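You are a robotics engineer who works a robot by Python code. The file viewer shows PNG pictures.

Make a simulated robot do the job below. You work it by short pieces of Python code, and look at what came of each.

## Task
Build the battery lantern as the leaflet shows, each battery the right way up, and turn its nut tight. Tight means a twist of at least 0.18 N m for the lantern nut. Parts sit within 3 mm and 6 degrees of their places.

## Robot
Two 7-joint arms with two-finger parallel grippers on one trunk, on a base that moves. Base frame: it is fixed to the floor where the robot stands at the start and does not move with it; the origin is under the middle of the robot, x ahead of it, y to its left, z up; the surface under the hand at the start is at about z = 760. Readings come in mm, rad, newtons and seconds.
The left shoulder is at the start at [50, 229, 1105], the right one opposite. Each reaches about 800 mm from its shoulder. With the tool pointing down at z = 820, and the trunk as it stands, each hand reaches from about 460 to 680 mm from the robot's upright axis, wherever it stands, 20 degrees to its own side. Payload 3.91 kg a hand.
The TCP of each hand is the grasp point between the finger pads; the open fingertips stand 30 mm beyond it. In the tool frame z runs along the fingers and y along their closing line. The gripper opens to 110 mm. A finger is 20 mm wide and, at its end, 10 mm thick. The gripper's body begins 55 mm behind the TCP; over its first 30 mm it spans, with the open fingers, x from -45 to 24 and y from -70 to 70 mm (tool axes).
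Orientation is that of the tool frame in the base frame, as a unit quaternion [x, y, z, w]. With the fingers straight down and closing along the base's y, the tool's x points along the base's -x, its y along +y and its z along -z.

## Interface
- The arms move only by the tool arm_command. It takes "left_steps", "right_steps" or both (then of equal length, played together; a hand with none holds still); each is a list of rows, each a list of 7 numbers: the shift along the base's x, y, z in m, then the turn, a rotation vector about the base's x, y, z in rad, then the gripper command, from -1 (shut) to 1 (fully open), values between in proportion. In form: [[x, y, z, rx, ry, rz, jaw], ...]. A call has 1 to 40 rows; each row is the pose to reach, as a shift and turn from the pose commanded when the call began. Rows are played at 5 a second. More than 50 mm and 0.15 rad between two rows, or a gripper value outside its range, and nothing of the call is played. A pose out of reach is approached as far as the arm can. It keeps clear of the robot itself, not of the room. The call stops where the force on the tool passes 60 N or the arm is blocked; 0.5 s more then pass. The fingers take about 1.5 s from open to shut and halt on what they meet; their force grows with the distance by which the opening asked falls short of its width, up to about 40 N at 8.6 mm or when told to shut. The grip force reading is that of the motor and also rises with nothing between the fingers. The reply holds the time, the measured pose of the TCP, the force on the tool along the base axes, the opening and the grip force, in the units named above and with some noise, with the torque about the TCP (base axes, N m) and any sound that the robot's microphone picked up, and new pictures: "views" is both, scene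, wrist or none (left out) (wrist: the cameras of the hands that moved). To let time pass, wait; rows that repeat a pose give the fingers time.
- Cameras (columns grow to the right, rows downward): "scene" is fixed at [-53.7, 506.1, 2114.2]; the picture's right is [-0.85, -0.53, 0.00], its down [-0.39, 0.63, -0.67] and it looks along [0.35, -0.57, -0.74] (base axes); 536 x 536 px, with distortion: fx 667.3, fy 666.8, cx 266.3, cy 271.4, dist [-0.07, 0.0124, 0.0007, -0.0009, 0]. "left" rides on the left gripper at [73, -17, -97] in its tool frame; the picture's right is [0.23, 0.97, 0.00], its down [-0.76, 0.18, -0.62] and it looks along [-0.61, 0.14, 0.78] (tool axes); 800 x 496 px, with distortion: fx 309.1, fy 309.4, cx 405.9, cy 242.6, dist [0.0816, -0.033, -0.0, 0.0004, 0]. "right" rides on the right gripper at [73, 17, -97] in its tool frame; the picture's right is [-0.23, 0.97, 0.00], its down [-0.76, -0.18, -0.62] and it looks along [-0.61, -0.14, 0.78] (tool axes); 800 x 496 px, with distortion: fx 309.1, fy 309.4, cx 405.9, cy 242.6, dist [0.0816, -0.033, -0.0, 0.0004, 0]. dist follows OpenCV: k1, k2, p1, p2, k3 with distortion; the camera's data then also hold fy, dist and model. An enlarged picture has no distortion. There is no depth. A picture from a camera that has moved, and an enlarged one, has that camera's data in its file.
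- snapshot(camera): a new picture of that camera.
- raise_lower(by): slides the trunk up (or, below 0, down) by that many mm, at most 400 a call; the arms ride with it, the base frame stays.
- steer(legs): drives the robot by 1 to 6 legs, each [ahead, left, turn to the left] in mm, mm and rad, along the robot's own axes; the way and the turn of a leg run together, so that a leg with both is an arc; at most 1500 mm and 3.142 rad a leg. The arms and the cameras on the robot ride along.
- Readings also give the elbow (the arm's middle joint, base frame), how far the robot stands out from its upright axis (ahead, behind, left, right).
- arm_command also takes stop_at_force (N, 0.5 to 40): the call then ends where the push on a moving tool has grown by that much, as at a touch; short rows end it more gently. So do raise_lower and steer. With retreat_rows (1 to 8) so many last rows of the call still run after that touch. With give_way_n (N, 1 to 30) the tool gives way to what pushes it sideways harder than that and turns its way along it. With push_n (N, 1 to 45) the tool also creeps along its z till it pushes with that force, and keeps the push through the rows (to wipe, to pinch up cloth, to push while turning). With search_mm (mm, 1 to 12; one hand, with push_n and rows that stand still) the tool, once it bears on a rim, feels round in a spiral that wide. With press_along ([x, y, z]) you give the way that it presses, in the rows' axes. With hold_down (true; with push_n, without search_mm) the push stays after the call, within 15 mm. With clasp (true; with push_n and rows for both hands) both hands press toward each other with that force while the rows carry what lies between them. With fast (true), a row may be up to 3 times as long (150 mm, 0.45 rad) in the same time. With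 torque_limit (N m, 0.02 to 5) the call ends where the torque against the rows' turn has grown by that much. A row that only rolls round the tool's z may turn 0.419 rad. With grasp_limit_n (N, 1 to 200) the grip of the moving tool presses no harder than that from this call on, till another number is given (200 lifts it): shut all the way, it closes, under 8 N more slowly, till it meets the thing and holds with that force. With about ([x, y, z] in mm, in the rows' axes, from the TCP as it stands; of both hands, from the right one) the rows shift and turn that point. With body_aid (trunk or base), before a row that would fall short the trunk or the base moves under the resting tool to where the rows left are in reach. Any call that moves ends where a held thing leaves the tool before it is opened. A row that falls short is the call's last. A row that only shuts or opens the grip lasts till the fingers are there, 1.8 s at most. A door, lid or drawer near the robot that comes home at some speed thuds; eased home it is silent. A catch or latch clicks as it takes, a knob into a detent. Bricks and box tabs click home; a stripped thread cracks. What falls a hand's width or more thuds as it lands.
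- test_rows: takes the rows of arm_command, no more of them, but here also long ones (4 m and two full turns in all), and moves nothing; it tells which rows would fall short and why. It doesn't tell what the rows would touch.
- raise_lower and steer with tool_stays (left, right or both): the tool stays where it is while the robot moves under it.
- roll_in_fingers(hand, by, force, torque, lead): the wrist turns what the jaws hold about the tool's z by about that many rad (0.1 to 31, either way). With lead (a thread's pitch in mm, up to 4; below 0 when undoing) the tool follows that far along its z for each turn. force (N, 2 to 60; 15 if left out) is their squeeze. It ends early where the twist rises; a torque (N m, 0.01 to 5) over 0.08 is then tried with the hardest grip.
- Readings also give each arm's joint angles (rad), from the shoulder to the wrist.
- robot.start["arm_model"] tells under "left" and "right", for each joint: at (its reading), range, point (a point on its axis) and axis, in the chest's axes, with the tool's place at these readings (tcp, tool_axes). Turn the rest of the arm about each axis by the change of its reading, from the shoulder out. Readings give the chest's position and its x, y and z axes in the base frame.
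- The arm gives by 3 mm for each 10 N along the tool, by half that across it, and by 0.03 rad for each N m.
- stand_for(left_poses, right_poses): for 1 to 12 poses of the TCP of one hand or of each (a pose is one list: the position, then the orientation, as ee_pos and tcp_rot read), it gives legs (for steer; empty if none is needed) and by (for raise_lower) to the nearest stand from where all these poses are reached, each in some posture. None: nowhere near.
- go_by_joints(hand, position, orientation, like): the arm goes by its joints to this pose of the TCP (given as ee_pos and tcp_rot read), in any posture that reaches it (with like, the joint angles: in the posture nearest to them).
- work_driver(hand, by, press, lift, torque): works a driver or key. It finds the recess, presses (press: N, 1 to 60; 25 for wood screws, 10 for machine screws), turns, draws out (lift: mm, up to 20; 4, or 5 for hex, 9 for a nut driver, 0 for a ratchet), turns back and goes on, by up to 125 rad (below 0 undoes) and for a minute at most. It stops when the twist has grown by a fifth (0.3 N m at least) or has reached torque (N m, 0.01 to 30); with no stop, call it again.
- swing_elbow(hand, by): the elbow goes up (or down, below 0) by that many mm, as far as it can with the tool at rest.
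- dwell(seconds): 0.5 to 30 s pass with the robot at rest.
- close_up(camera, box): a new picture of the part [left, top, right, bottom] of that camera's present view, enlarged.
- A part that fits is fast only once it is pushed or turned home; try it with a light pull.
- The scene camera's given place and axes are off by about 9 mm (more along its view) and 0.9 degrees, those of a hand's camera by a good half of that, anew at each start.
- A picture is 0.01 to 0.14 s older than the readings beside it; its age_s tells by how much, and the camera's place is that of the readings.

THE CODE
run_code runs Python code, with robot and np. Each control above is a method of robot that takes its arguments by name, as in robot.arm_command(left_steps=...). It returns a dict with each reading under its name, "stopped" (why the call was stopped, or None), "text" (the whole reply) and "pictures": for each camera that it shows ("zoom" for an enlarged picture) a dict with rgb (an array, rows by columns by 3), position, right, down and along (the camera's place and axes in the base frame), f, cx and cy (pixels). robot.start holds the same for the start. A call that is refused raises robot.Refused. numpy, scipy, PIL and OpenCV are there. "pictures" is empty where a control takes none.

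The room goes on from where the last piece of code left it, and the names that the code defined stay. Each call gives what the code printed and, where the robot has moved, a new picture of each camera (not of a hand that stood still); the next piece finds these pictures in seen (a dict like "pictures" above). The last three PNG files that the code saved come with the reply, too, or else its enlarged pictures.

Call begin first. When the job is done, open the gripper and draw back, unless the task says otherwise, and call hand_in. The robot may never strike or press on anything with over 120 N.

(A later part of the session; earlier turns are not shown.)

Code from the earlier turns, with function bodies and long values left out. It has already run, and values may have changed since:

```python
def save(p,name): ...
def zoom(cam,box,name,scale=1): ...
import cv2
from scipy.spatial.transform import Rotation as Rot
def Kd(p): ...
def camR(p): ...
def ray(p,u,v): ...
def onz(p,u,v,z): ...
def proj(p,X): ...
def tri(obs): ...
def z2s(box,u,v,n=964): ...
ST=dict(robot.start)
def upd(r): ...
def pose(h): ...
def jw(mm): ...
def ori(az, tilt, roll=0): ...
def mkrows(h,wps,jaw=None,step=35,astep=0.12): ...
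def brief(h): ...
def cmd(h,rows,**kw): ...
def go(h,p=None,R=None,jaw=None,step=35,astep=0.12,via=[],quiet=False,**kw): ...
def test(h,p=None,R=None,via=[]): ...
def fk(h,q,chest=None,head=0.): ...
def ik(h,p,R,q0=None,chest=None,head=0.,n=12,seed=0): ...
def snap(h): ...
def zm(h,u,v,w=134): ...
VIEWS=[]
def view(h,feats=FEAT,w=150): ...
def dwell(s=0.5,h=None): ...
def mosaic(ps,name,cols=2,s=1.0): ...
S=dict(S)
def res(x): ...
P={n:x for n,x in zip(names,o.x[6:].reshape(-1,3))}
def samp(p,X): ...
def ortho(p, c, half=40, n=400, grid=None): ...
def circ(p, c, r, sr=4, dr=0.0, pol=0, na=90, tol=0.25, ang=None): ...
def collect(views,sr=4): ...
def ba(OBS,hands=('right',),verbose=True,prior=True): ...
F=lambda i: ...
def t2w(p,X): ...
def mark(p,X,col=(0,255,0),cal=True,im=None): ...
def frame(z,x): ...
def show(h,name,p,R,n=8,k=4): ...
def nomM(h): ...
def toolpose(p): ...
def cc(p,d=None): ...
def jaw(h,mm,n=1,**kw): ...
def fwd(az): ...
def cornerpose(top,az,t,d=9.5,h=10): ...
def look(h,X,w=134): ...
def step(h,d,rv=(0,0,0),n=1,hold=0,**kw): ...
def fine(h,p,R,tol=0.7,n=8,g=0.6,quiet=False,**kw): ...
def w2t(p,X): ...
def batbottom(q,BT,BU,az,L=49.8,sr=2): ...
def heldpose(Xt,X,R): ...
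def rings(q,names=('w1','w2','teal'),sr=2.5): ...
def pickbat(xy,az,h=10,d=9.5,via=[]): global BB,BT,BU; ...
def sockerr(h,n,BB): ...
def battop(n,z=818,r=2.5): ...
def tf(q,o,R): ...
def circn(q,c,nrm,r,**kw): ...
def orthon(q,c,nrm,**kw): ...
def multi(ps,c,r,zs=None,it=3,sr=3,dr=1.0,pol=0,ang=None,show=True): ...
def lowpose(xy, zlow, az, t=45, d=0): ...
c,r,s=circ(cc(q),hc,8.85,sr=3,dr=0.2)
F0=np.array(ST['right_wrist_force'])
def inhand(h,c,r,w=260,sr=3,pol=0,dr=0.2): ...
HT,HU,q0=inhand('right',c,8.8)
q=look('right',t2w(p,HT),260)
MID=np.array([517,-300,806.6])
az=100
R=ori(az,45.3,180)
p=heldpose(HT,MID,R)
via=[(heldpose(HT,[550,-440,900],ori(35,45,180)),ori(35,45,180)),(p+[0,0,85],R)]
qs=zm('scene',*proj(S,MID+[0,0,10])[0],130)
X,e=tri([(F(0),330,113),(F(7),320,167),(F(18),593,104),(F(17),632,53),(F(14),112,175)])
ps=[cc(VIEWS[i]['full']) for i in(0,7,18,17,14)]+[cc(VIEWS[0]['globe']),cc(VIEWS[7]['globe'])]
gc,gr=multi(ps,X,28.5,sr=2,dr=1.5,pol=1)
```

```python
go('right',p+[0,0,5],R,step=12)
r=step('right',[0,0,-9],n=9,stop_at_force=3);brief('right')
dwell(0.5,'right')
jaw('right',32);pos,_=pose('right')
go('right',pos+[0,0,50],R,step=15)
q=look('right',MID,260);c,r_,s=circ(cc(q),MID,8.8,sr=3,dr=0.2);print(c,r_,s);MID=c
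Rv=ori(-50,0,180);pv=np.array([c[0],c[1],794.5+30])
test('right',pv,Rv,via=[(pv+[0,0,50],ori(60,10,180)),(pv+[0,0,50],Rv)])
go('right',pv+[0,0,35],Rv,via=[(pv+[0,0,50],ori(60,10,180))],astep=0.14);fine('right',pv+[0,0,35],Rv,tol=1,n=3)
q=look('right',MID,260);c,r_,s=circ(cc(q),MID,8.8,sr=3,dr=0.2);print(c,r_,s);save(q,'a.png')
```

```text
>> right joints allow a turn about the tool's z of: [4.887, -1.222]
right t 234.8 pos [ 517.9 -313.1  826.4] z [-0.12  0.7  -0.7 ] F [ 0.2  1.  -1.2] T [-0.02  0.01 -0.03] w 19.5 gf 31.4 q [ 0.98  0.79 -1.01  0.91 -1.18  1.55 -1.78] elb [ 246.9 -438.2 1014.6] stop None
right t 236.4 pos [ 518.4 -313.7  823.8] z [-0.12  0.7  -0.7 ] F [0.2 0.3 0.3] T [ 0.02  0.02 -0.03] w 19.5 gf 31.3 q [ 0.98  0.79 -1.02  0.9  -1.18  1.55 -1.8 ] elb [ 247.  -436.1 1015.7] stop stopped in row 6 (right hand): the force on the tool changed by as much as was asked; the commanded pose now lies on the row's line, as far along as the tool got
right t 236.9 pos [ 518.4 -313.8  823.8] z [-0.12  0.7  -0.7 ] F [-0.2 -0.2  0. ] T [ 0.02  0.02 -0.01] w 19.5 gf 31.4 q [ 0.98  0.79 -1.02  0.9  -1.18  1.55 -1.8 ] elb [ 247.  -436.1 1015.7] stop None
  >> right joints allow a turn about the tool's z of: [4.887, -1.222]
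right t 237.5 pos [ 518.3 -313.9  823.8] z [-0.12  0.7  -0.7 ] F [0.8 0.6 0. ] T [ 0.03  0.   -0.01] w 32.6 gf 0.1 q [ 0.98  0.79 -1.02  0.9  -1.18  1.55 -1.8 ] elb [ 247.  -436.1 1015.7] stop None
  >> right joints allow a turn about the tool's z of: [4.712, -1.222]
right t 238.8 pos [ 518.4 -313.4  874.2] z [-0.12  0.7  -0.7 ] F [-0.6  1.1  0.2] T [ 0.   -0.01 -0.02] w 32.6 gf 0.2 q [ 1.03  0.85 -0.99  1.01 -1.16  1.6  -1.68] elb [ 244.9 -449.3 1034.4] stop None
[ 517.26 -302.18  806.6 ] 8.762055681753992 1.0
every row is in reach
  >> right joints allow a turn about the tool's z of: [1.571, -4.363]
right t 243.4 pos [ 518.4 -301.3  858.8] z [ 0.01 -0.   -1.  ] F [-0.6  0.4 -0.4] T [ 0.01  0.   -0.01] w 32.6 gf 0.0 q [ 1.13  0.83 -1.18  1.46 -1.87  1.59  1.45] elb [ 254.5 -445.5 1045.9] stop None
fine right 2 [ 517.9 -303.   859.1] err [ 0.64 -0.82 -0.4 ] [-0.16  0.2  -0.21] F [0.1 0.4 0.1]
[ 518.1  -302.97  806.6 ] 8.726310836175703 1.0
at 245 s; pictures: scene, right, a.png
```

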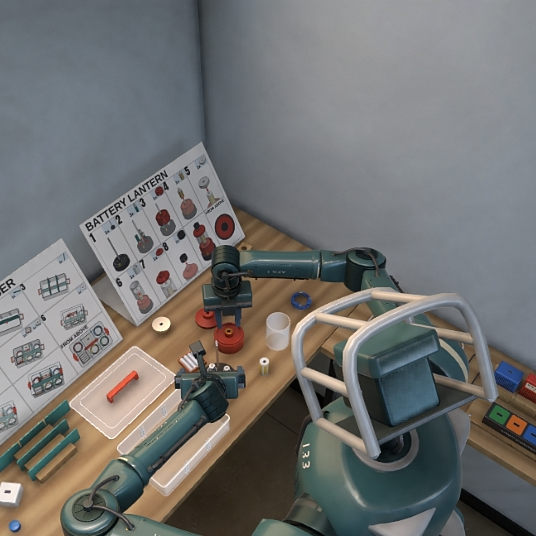

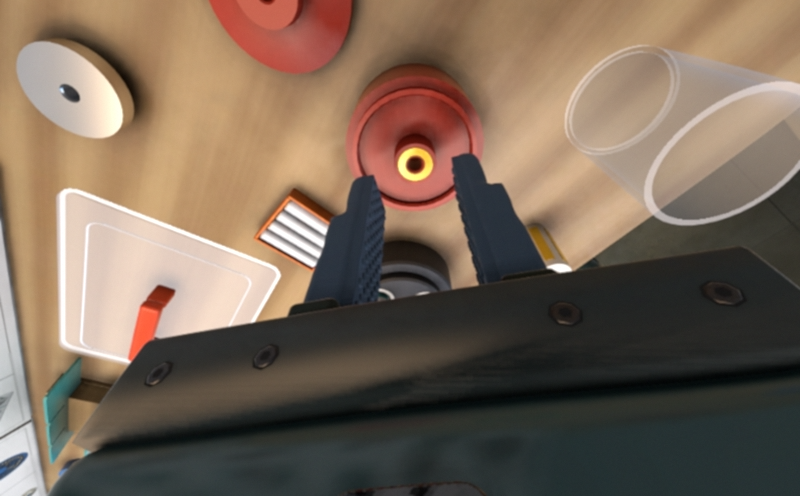

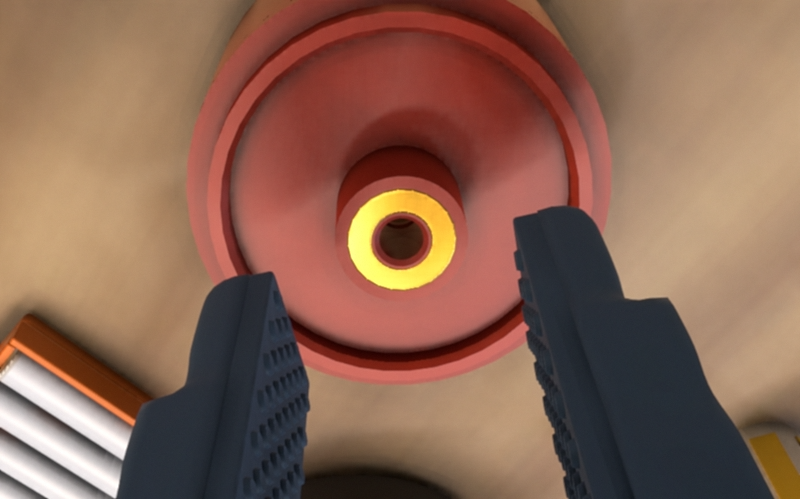

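```python
pv=np.array([c[0],c[1],797.3+30])
r=go('right',pv,Rv,step=7,stop_at_force=5);fine('right',pv,Rv,n=4)
jaw('right',0,grasp_limit_n=30)
assert ST['right_grip_width']>17
step('right',[0,0,10],n=2)
rows=[[0,0,0,0,0,float(np.radians(150)*(i+1)/20),-1.0] for i in range(20)]
print(robot.test_rows(right_steps=rows)['text'])
cmd('right',rows);brief('right')
r=step('right',[0,0,-14],n=10,stop_at_force=3);brief('right')
jaw('right',32);step('right',[0,0,45],n=3);brief('right')
qs=zm('scene',*proj(S,MID)[0],100);ql=look('left',MID-[0,0,20],160);mosaic([qs,ql],'a.png')
```

```text
>> right joints allow a turn about the tool's z of: [1.571, -4.363]
right t 246.8 pos [ 519.  -302.3  827.8] z [ 0.  0. -1.] F [ 0.3 -0.4 -0.2] T [-0.03 -0.02  0.  ] w 32.6 gf 0.0 q [ 1.08  0.82 -1.19  1.43 -1.89  1.52  1.42] elb [ 251.8 -442.6 1035.9] stop None
fine right 3 [ 517.7 -301.7  827.6] err [-0.4   1.27  0.3 ] [ 0.06 -0.15  0.2 ] F [-0.3  0.5 -1.1]
  >> right joints allow a turn about the tool's z of: [1.571, -4.363]
right t 249.7 pos [ 517.7 -301.6  827.6] z [ 0.  0. -1.] F [ 0.6  0.5 -0.2] T [-0.03  0.01 -0.01] w 20.9 gf 27.5 q [ 1.08  0.82 -1.19  1.43 -1.89  1.53  1.42] elb [ 253.8 -441.1 1038. ] stop None
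every row is in reach
  >> right joints allow a turn about the tool's z of: [4.189, -1.745]
right t 255.1 pos [ 516.8 -301.7  837.4] z [ 0. -0. -1.] F [-0.2  0.  -0.6] T [-0.03  0.01  0.01] w 20.9 gf 27.2 q [ 1.19  0.84 -1.34  1.44 -1.81  1.48 -1.16] elb [ 254.4 -444.7 1062.5] stop None
right t 257.4 pos [ 518.  -301.6  827.5] z [ 0. -0. -1.] F [-0.7 -1.  -0.5] T [0.   0.02 0.03] w 20.9 gf 27.2 q [ 1.18  0.84 -1.35  1.43 -1.82  1.46 -1.17] elb [ 256.3 -444.7 1054.4] stop stopped in row 9 (right hand): the force on the tool changed by as much as was asked; the commanded pose now lies on the row's line, as far along as the tool got
  >> right joints allow a turn about the tool's z of: [4.189, -1.745]
right t 257.9 pos [ 518.  -301.7  827.4] z [-0. -0. -1.] F [ 0.3 -0.3 -0.7] T [ 0.01 -0.05 -0.03] w 31.7 gf 0.0 q [ 1.18  0.84 -1.35  1.43 -1.82  1.46 -1.17] elb [ 256.3 -444.7 1054.4] stop None
right t 258.9 pos [ 517.8 -300.9  872.5] z [ 0. -0. -1.] F [-0.4  0.2  0.2] T [-0.02 -0.03  0.  ] w 31.7 gf 0.0 q [ 1.25  0.86 -1.32  1.48 -1.78  1.56 -1.15] elb [ 254.  -451.6 1073. ] stop None
at 259 s; pictures: scene, right, a.png
```

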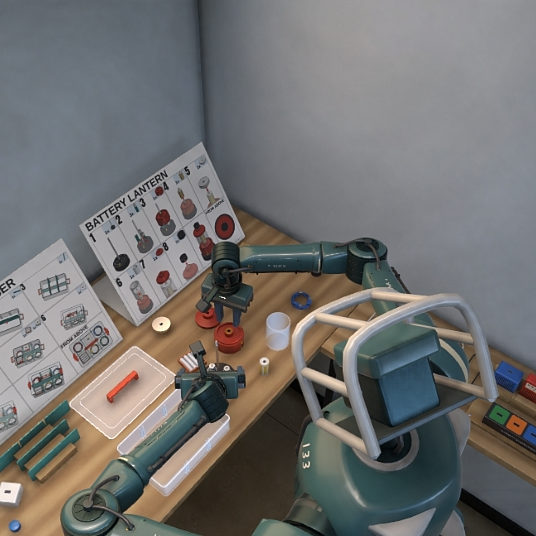

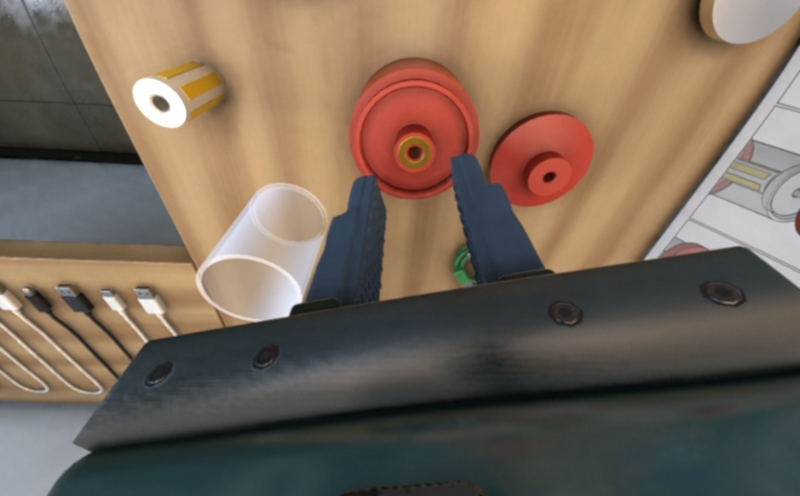

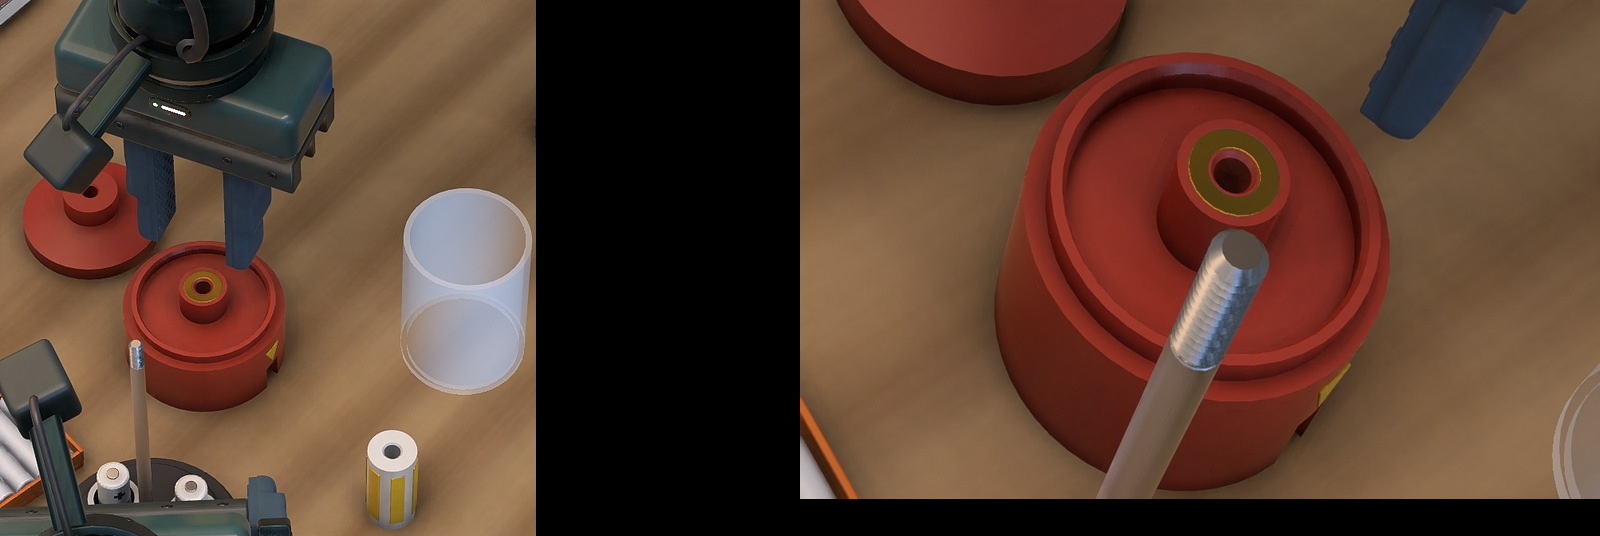

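```python
test('right',[480,-300,885],ori(170,0,180))
go('right',[480,-300,885],ori(170,0,180),via=[([517,-302,890],ori(170,0,180))]);dwell(0.5)
q=look('right',MID-[20,0,20],230);c,r_,s=circ(cc(q),MID,8.8,sr=3,dr=0.2);print(c,r_,s);MID=c
def unroll(q,c,r,a0,a1,z0,z1,res=12):
    A=np.radians(np.linspace(a0,a1,int(np.radians(a1-a0)*r*res)));Z=np.linspace(z1,z0,int((z1-z0)*res))
    zz,aa=np.meshgrid(Z,A,indexing='ij')
    im=np.nan_to_num(samp(q,np.stack([c[0]+r*np.cos(aa),c[1]+r*np.sin(aa),zz],-1)));im=(255*(im/255)**0.7).astype(np.uint8).copy()
    for a in range(int(np.ceil(a0/5)*5),int(a1),5):
        x=int((a-a0)/(a1-a0)*(len(A)-1));cv2.line(im,(x,0),(x,12),(0,255,0),1);cv2.putText(im,str(a),(x-12,26),0,0.4,(0,255,0),1)
    for z in range(int(np.ceil(z0/5)*5),int(z1),5):
        y=int((z1-z)/(z1-z0)*(len(Z)-1));cv2.line(im,(0,y),(12,y),(0,255,0),1);cv2.putText(im,str(z),(14,y+4),0,0.4,(0,255,0),1)
    return im
BC=(P['w1']+P['w2']+P['teal'])/3;print(BC,[np.degrees(np.arctan2(*(P[n]-BC)[[1,0]])) for n in('w1','w2','teal')])
mosaic([q,unroll(cc(q),c,37,150,210,756,800),unroll(cc(VIEWS[14]['base']),BC,40,140,200,770,814),ortho(cc(VIEWS[15]['base']),[*BC[:2],802],48,520,[33,37,41])],'a.png')
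```

```text
every row is in reach
  >> right joints allow a turn about the tool's z of: [5.236, -0.698]
right t 261.9 pos [ 478.1 -302.4  885. ] z [-0. -0. -1.] F [ 0.8 -0.1 -0.9] T [ 0.03 -0.01  0.01] w 31.7 gf 0.1 q [ 1.27  0.97 -1.35  1.67 -1.74  1.56 -2.29] elb [ 233.7 -472.9 1085.5] stop None
[ 516.89 -303.25  806.6 ] 8.77087405010303 1.0
[ 469.21 -186.99  797.92] [np.float64(-129.9623772406419), np.float64(-9.978377750149031), np.float64(110.14052225234938)]
at 262 s; pictures: scene, right, a.png
```

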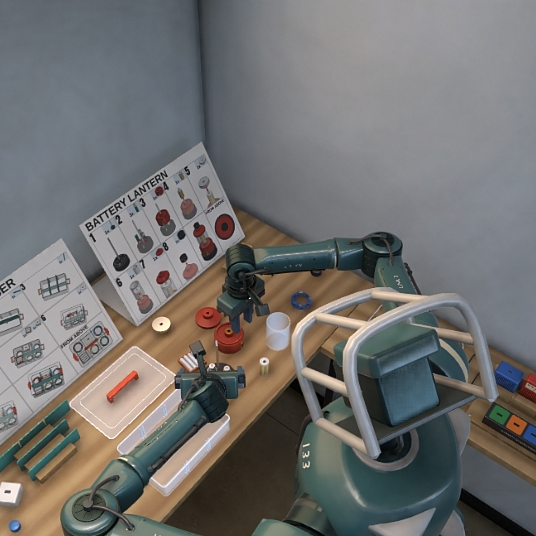

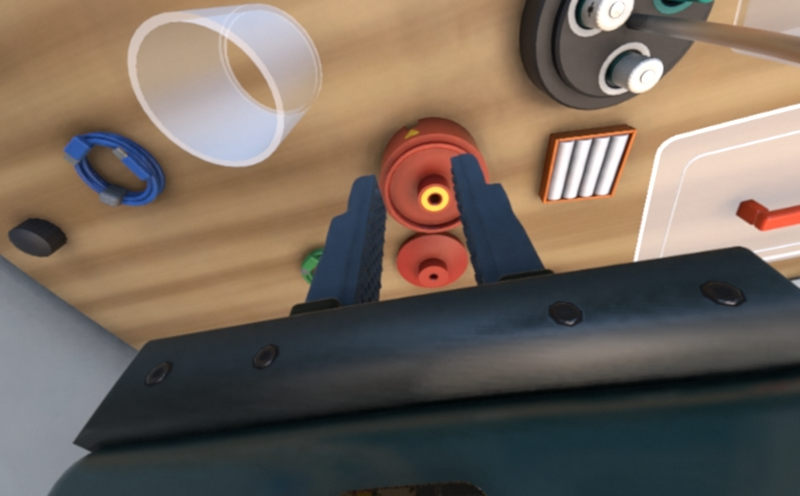

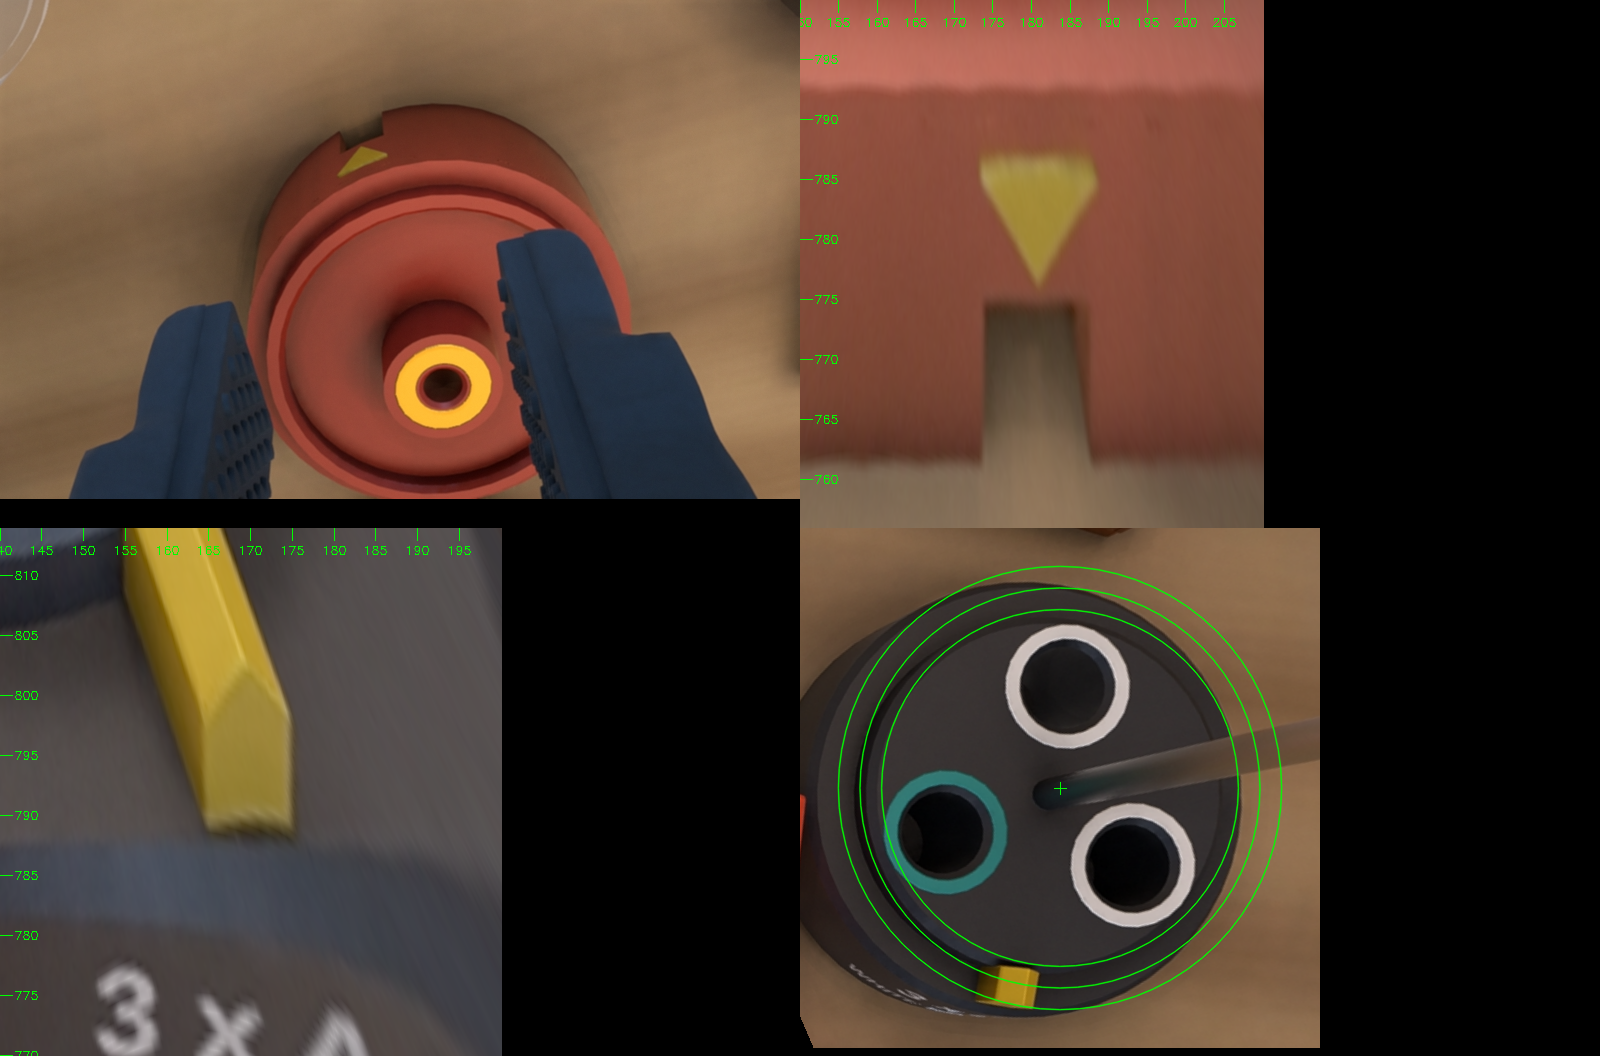

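```python
test('left',[400,-90,900],ori(-48,78,180))
go('left',[400,-90,900],ori(-48,78,180))
p,R=lowpose(MID,794.5,100,d=1.0)
go('right',p+[0,0,45],R,via=[([517,-305,890],ori(120,10,180))]);fine('right',p+[0,0,45],R,tol=1.0,n=2)
q=look('right',MID,200);c,r,s=circ(cc(q),MID,8.8,sr=3,dr=0.2);print(c,r,s)
p,R=lowpose(c,794.5,100,d=1.0)
r=go('right',p,R,step=8,stop_at_force=5);fine('right',p,R,n=3)
def center(h,c,r,y0=-0.45,tol=0.6,w=260,n=5,pol=0):
    for k in range(n):
        q=look(h,c,w);x,rr,s=circ(cc(q),c,r,sr=3,dr=0.2,pol=pol);e=w2t(q,x);print('  in tool',e,round(rr,2),round(s,2))
        if abs(e[1]-y0)<tol or k==n-1: break
        step(h,pose(h)[1].apply([0,(e[1]-y0)*.6,0]),hold=1)
    return x,q
c,q=center('right',c,8.8)
jaw('right',0,grasp_limit_n=35);dwell(0.5,'right')
HT,HU,q0=inhand('right',c,8.8);azp=np.degrees(np.arctan2(*toolpose(q0)[1][[1,0],2]));print(azp)
r=step('right',[0,0,15],n=4,stop_at_force=8);step('right',[0,0,65],n=2);dwell(0.5,'right')
p_=snap('right');q=look('right',t2w(p_,HT),260)
for rr,dz in((8.8,0),(32.9,9.8)):
    for k in(q0,q):
        x,r_,s=circ(cc(k),t2w(k,HT-dz*HU),rr,sr=2,dr=0.4);print(w2t(k,x)+dz*HU,round(r_,2),s)
```

```text
every row is in reach
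  >> left joints allow a turn about the tool's z of: [2.269, -2.967]
left t 263.9 pos [398.9 -90.2 900. ] z [ 0.65 -0.73 -0.2 ] F [ 0.3  0.1 -0.3] T [-0.01  0.02  0.01] w 110.2 gf 0.1 q [ 0.93  0.46 -1.65  2.06 -0.43 -0.81 -1.71] elb [280.  351.1 964.6] stop None
  >> right joints allow a turn about the tool's z of: [4.887, -1.222]
right t 267.0 pos [ 520.1 -314.3  867.8] z [-0.12  0.7  -0.71] F [ 0.2 -1.1 -0.3] T [ 0.   -0.01 -0.03] w 31.7 gf 0.1 q [ 1.06  0.85 -1.07  0.99 -1.11  1.57 -1.71] elb [ 245.2 -451.1 1039. ] stop None
fine right 1 [ 518.3 -317.6  868.4] err [-0.87 -1.4   0.62] [-0.38  0.31  0.42] F [-0.1  0.  -0.3]
[ 517.54 -302.89  806.6 ] 8.745157112252267 1.0
  >> right joints allow a turn about the tool's z of: [4.887, -1.222]
right t 270.5 pos [ 520.1 -315.5  823.1] z [-0.12  0.7  -0.71] F [ 0.  -1.   0.2] T [-0.01  0.03 -0.03] w 31.7 gf 0.0 q [ 1.01  0.79 -1.09  0.89 -1.13  1.53 -1.81] elb [ 249.4 -438.4 1020.3] stop None
fine right 0 [ 520.1 -315.5  823.1] err [0.27 0.33 0.32] [ 0.09 -0.11  0.05] F [ 0.  -1.   0.2]
  in tool [-1.92 -1.35 20.55] 8.74 1.0
  in tool [-2.19 -1.19 20.42] 8.75 1.0
  in tool [-2.13 -1.17 20.48] 8.74 1.0
  in tool [-1.8  -0.19 20.44] 8.7 1.0
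  >> right joints allow a turn about the tool's z of: [4.887, -1.222]
right t 273.0 pos [ 519.7 -315.6  823.1] z [-0.12  0.7  -0.71] F [ 0.1 -0.6 -0.5] T [ 0.   -0.01  0.01] w 20.4 gf 31.6 q [ 1.01  0.8  -1.08  0.9  -1.13  1.53 -1.8 ] elb [ 250.6 -440.7 1020.2] stop None
right t 273.5 pos [ 519.7 -315.6  823.1] z [-0.12  0.7  -0.71] F [ 1.  -0.4  0.6] T [-0.01  0.01 -0.04] w 20.4 gf 30.5 q [ 1.01  0.8  -1.08  0.9  -1.13  1.53 -1.8 ] elb [ 250.6 -440.7 1020.2] stop None
inhand [ 517.23 -303.32  806.6 ] 8.71 1.0 [-1.7  -0.35 20.39] [ 0.71  0.   -0.71]
99.73380810690333
right t 276.2 pos [ 519.7 -316.1  904.8] z [-0.12  0.7  -0.71] F [-0.5 -0.5 -0.2] T [-0.03  0.01  0.01] w 20.6 gf 30.9 q [ 1.12  0.89 -1.09  1.05 -1.08  1.59 -1.65] elb [ 241.3 -458.8 1054. ] stop None
[-1.7  -0.35 20.39] 8.71 1.0
[-1.7  -0.35 20.4 ] 8.72 1.0
[-2.85  0.26 19.25] 32.4 0.25555555555555554
[-2.74  0.22 19.35] 32.33 0.25555555555555554
at 276 s; pictures: scene, right, left, 565_zoom.png, 569_zoom.png, 575_zoom.png
```

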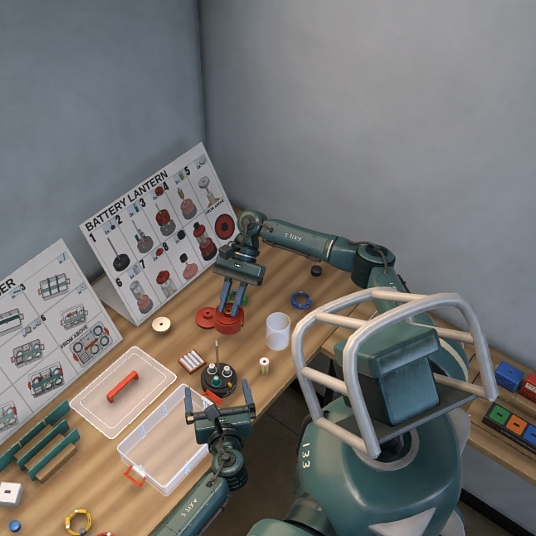

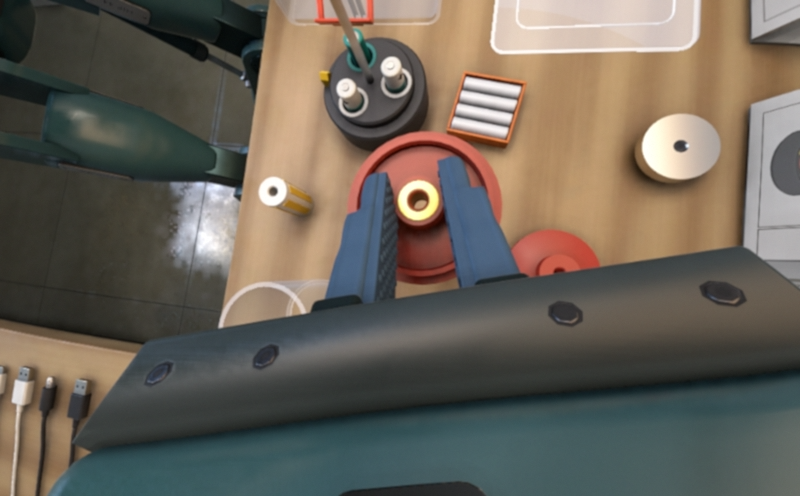

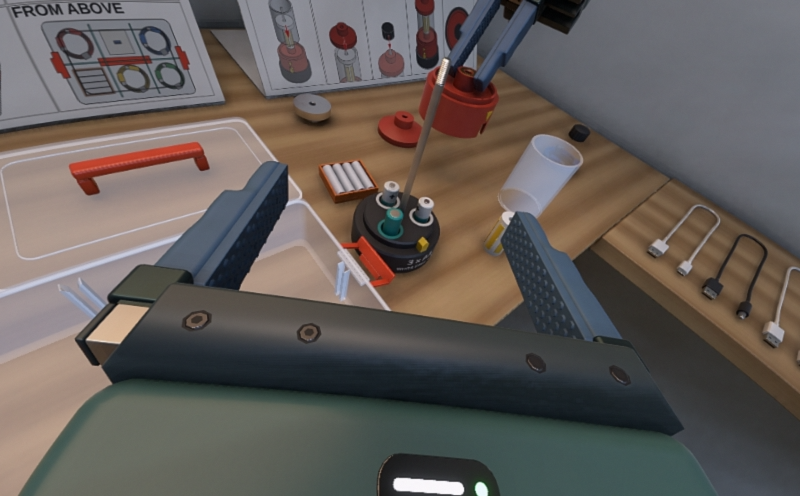

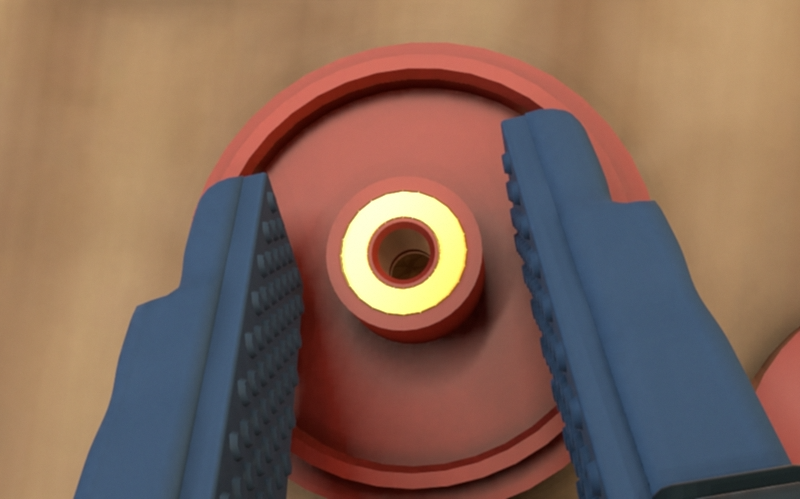

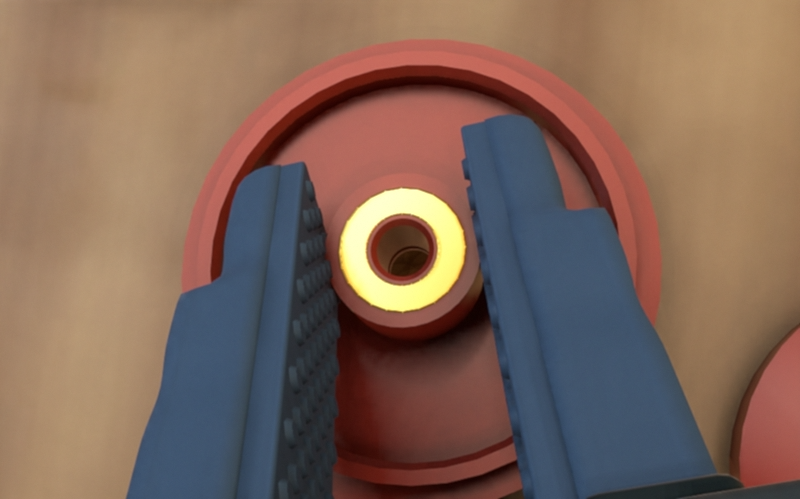

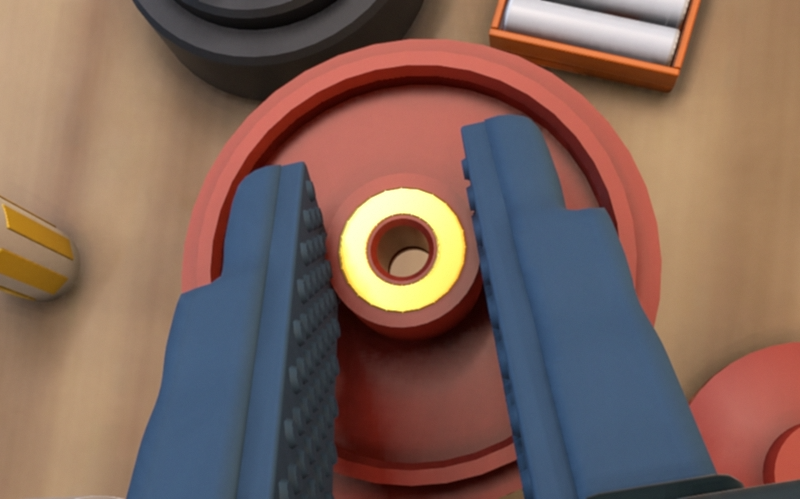

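```python
azl=azp-10.7
def level(U,az,t=45):
    R=ori(az,t,180);v=R.apply(U);ax=np.cross(v,[0,0,1]);return Rot.from_rotvec(ax)*R
R=level(HU,azl)
ROD=np.array([469.2,-187.0,930])
test('right',heldpose(HT,ROD+[0,0,-95],R),R,via=[(heldpose(HT,[490,-290,992],R),R),(heldpose(HT,ROD+[0,0,60],R),R)])
go('right',heldpose(HT,ROD+[0,-55,62],R),R,via=[(heldpose(HT,[500,-295,992],R),R)],step=25);dwell(0.5)
qr=look('right',ROD,100);ql=look('left',ROD,100)
rings(look('right',P['teal'],134));
mosaic([mark(qr,[ROD]),mark(ql,[ROD]),ortho(cc(qr),ROD,8,400,[2,3]),ortho(cc(ql),ROD,8,400,[2,3])],'a.png')
```

```text
every row is in reach
  >> right joints allow a turn about the tool's z of: [4.189, -1.92]
right t 278.2 pos [ 468.8 -253.2 1005.8] z [ 0.02  0.71 -0.7 ] F [ 0.2  0.  -0.4] T [ 0.01 -0.01  0.  ] w 20.6 gf 31.4 q [ 1.15  1.12 -1.    1.64 -1.04  1.38 -1.1 ] elb [ 190.5 -500.8 1084. ] stop None
   right w1 [ 456.76 -203.18  797.99] 11.6 0.18 off [ 0.74 -0.44  0.  ]
   right w2 [ 490.55 -192.93  797.92] 11.62 0.31 off [ 1.05 -2.37  0.  ]
   right teal [ 459.78 -168.15  797.86] 11.35 0.47 off [-2.35 -0.47  0.  ]
at 279 s; pictures: scene, right, a.png
```

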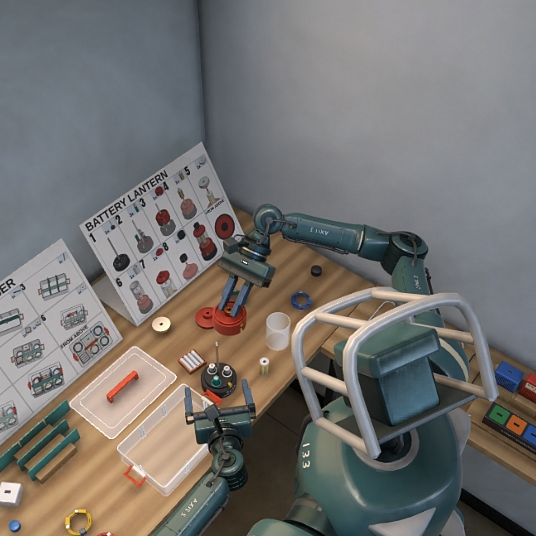

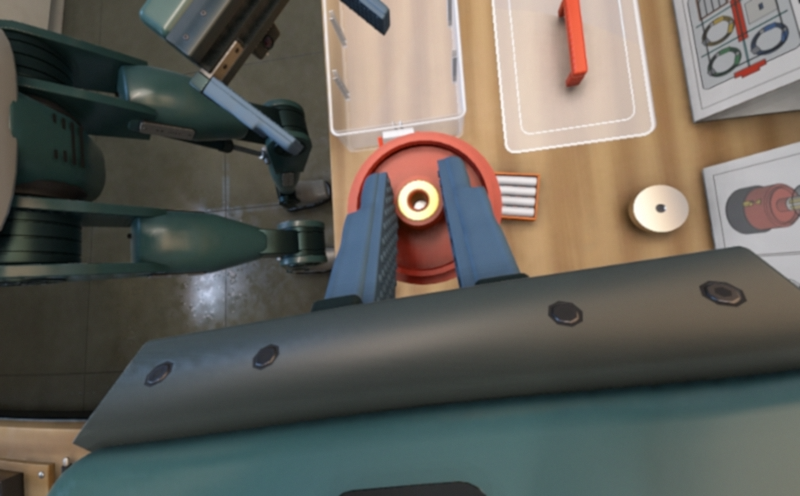

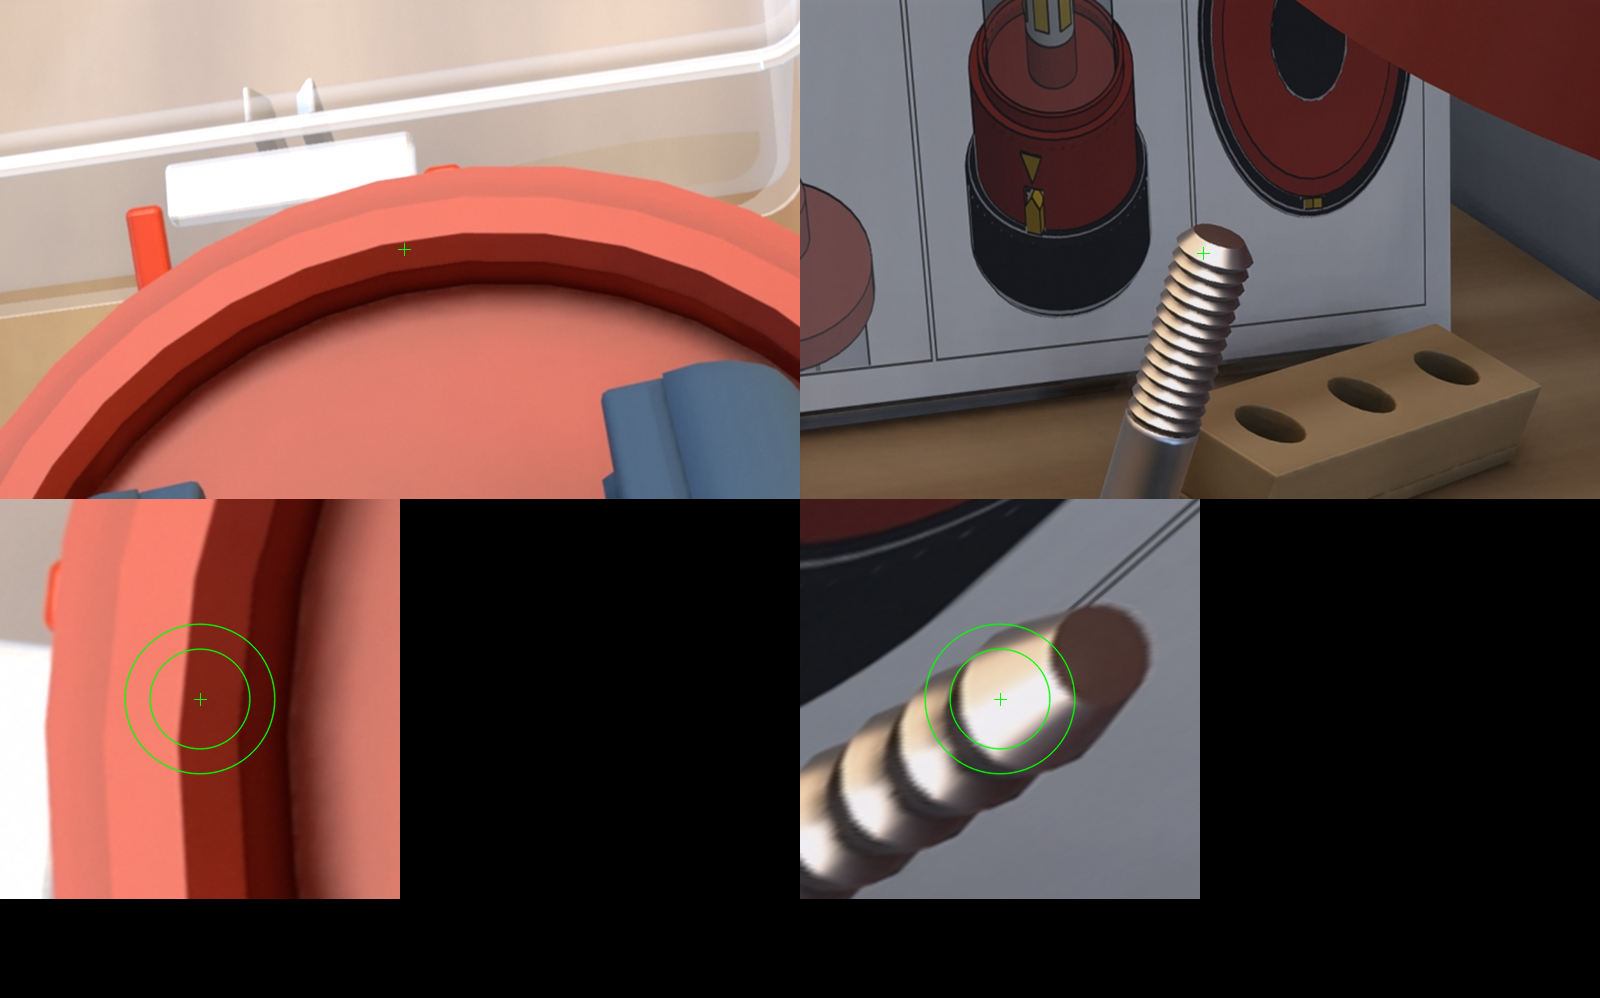

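```python
ROD[2]=931.5
p=heldpose(HT,ROD+[0,0,58],R)
go('right',p,R,step=15);fine('right',p,R,n=4)
p=heldpose(HT,ROD+[0,0,30],R)
r=go('right',p,R,step=4,stop_at_force=3);
if not r['stopped']: fine('right',p,R,n=5,stop_at_force=3)
dwell(0.5,'right')
p_=snap('right');qr=look('right',t2w(p_,HT),90);print(t2w(qr,HT))
ql=look('left',ROD,300)
mosaic([mark(qr,[ROD]),ql],'a.png')
```

```text
>> right joints allow a turn about the tool's z of: [4.014, -2.094]
right t 279.8 pos [ 470.6 -200.8 1005.2] z [ 0.02  0.71 -0.71] F [ 0.3  0.4 -0.9] T [-0.02 -0.02  0.01] w 20.6 gf 30.9 q [ 1.17  1.03 -1.02  1.71 -1.12  1.32 -0.96] elb [ 214.7 -484.7 1078.1] stop None
fine right 3 [ 469.2 -200.5 1005.8] err [-0.06 -0.27  0.69] [-0.17  0.02 -0.18] F [-0.2  0.7 -1.2]
  >> right joints allow a turn about the tool's z of: [4.189, -2.094]
right t 284.7 pos [ 469.1 -200.1  976.6] z [ 0.02  0.71 -0.71] F [ 0.2  0.6 -0.3] T [ 0.01 -0.01 -0.01] w 20.6 gf 31.0 q [ 1.14  1.04 -1.08  1.71 -1.12  1.25 -1.  ] elb [ 211.5 -487.4 1070.5] stop None
fine right 0 [ 469.1 -200.1  976.6] err [-0.16  0.13 -0.51] [-0.17  0.02 -0.18] F [ 0.2  0.6 -0.3]
right t 285.2 pos [ 469.  -200.   976.7] z [ 0.02  0.71 -0.71] F [ 0.2  0.4 -0.8] T [0.01 0.   0.01] w 20.6 gf 31.2 q [ 1.14  1.04 -1.08  1.71 -1.12  1.25 -1.  ] elb [ 211.5 -487.4 1070.5] stop None
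[ 468.89 -187.14  960.12]
at 285 s; pictures: scene, right, a.png
```

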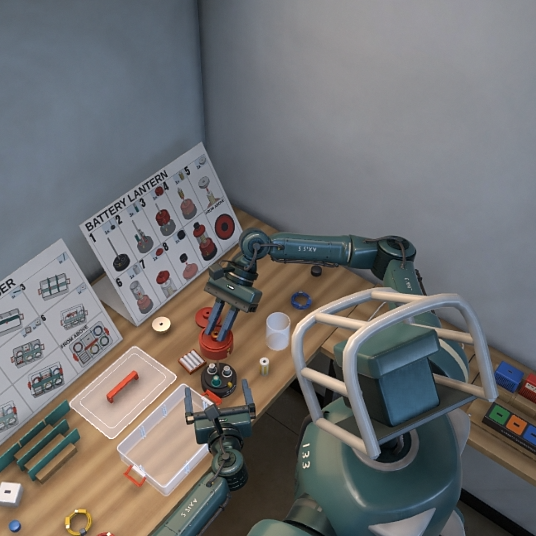

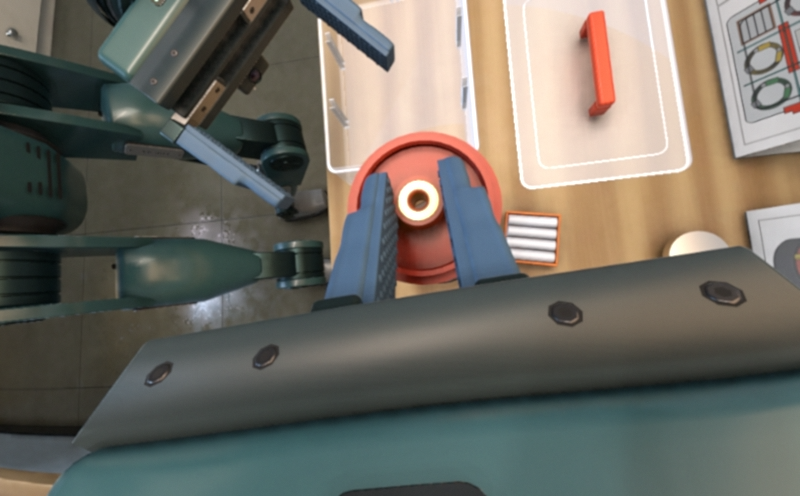

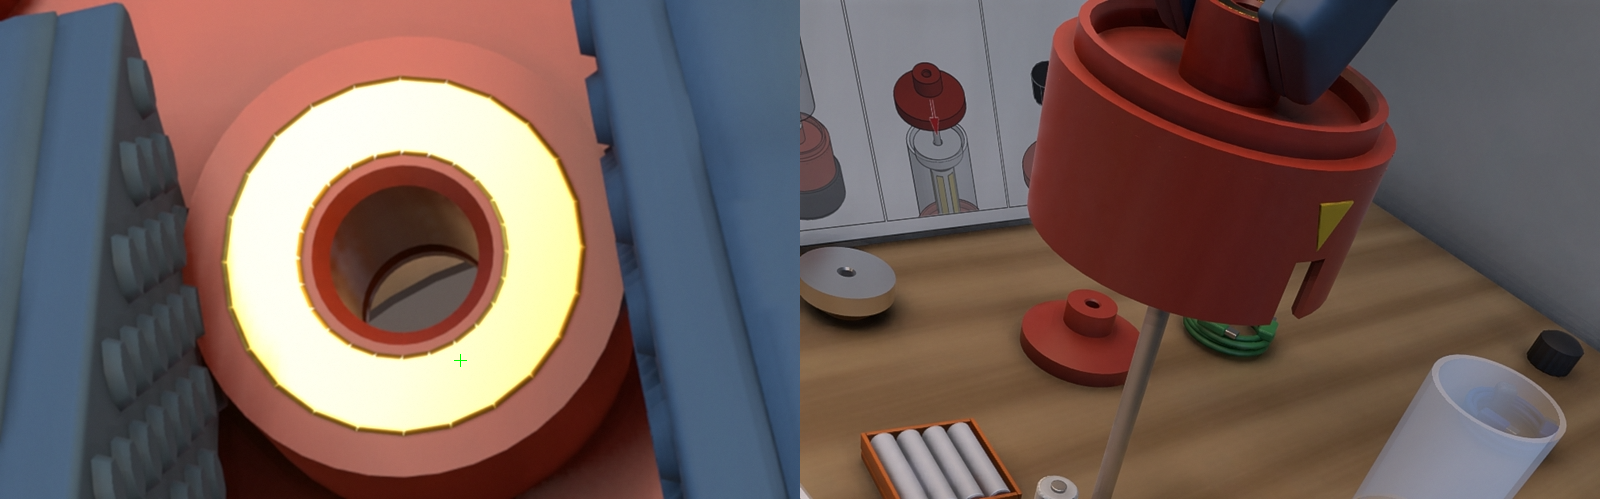

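```python
r=step('right',[0,0,-9],n=6,stop_at_force=2.5);brief('right')
p_=snap('right');qr=look('right',t2w(p_,HT),90);print(t2w(qr,HT))
mosaic([mark(qr,[ROD]),ortho(cc(qr),ROD,8,500,[2,3])],'a.png')
```

```text
right t 286.7 pos [ 469.5 -199.7  966.1] z [ 0.02  0.71 -0.71] F [-1.1  1.1 -0.4] T [-0.04 -0.02  0.03] w 20.6 gf 31.5 q [ 1.12  1.04 -1.08  1.71 -1.13  1.24 -1.02] elb [ 207.1 -487.  1068.1] stop None
[ 469.43 -187.16  950.82]
at 287 s; pictures: scene, right, a.png
```

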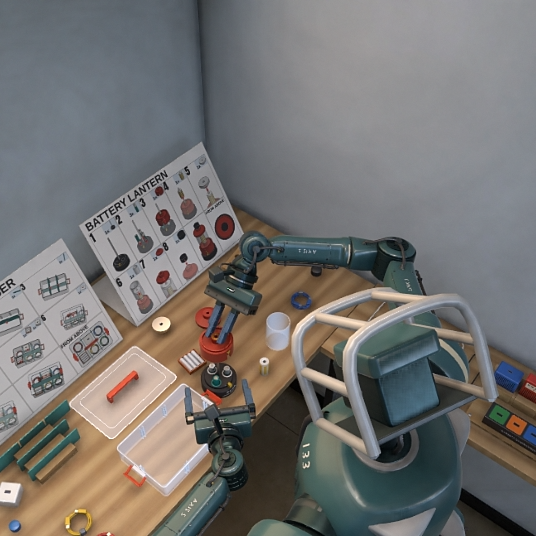

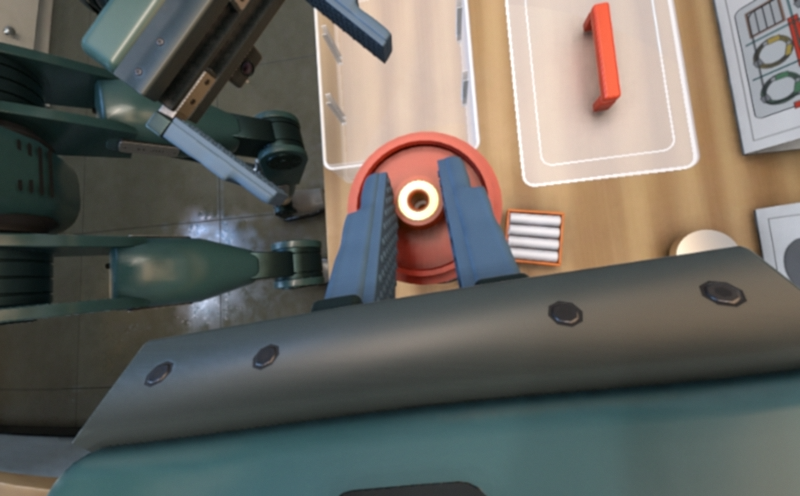

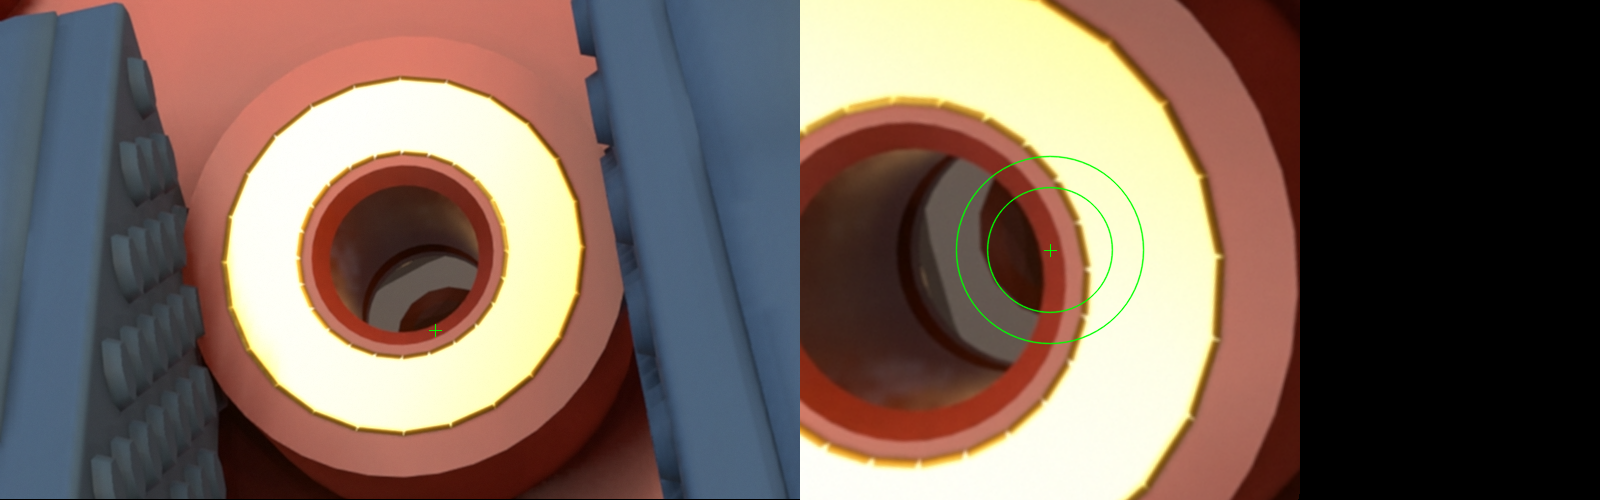

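```python
r=step('right',[0.4,-0.5,-8],n=6,stop_at_force=3);brief('right')
if not r['stopped']: r=step('right',[0,0,-22],n=10,stop_at_force=4);brief('right')
p_=snap('right');qr=look('right',t2w(p_,HT),160);print(t2w(qr,HT))
ql=look('left',ROD-[0,0,50],400)
mosaic([qr,ql],'a.png')
```

```text
right t 288.2 pos [ 469.6 -199.9  959.6] z [ 0.02  0.71 -0.71] F [ 0.4  0.4 -0.3] T [-0.01  0.01  0.01] w 20.6 gf 31.5 q [ 1.11  1.04 -1.09  1.71 -1.13  1.23 -1.03] elb [ 209.4 -488.6 1069.5] stop None
right t 290.6 pos [ 468.5 -199.3  938.4] z [ 0.02  0.7  -0.71] F [ 0.3  1.1 -0.7] T [-0.01 -0.02 -0.02] w 20.6 gf 30.4 q [ 1.07  1.03 -1.1   1.69 -1.15  1.2  -1.07] elb [ 206.8 -485.5 1056.3] stop None
[ 468.95 -186.97  922.04]
at 291 s; pictures: scene, right, a.png
```

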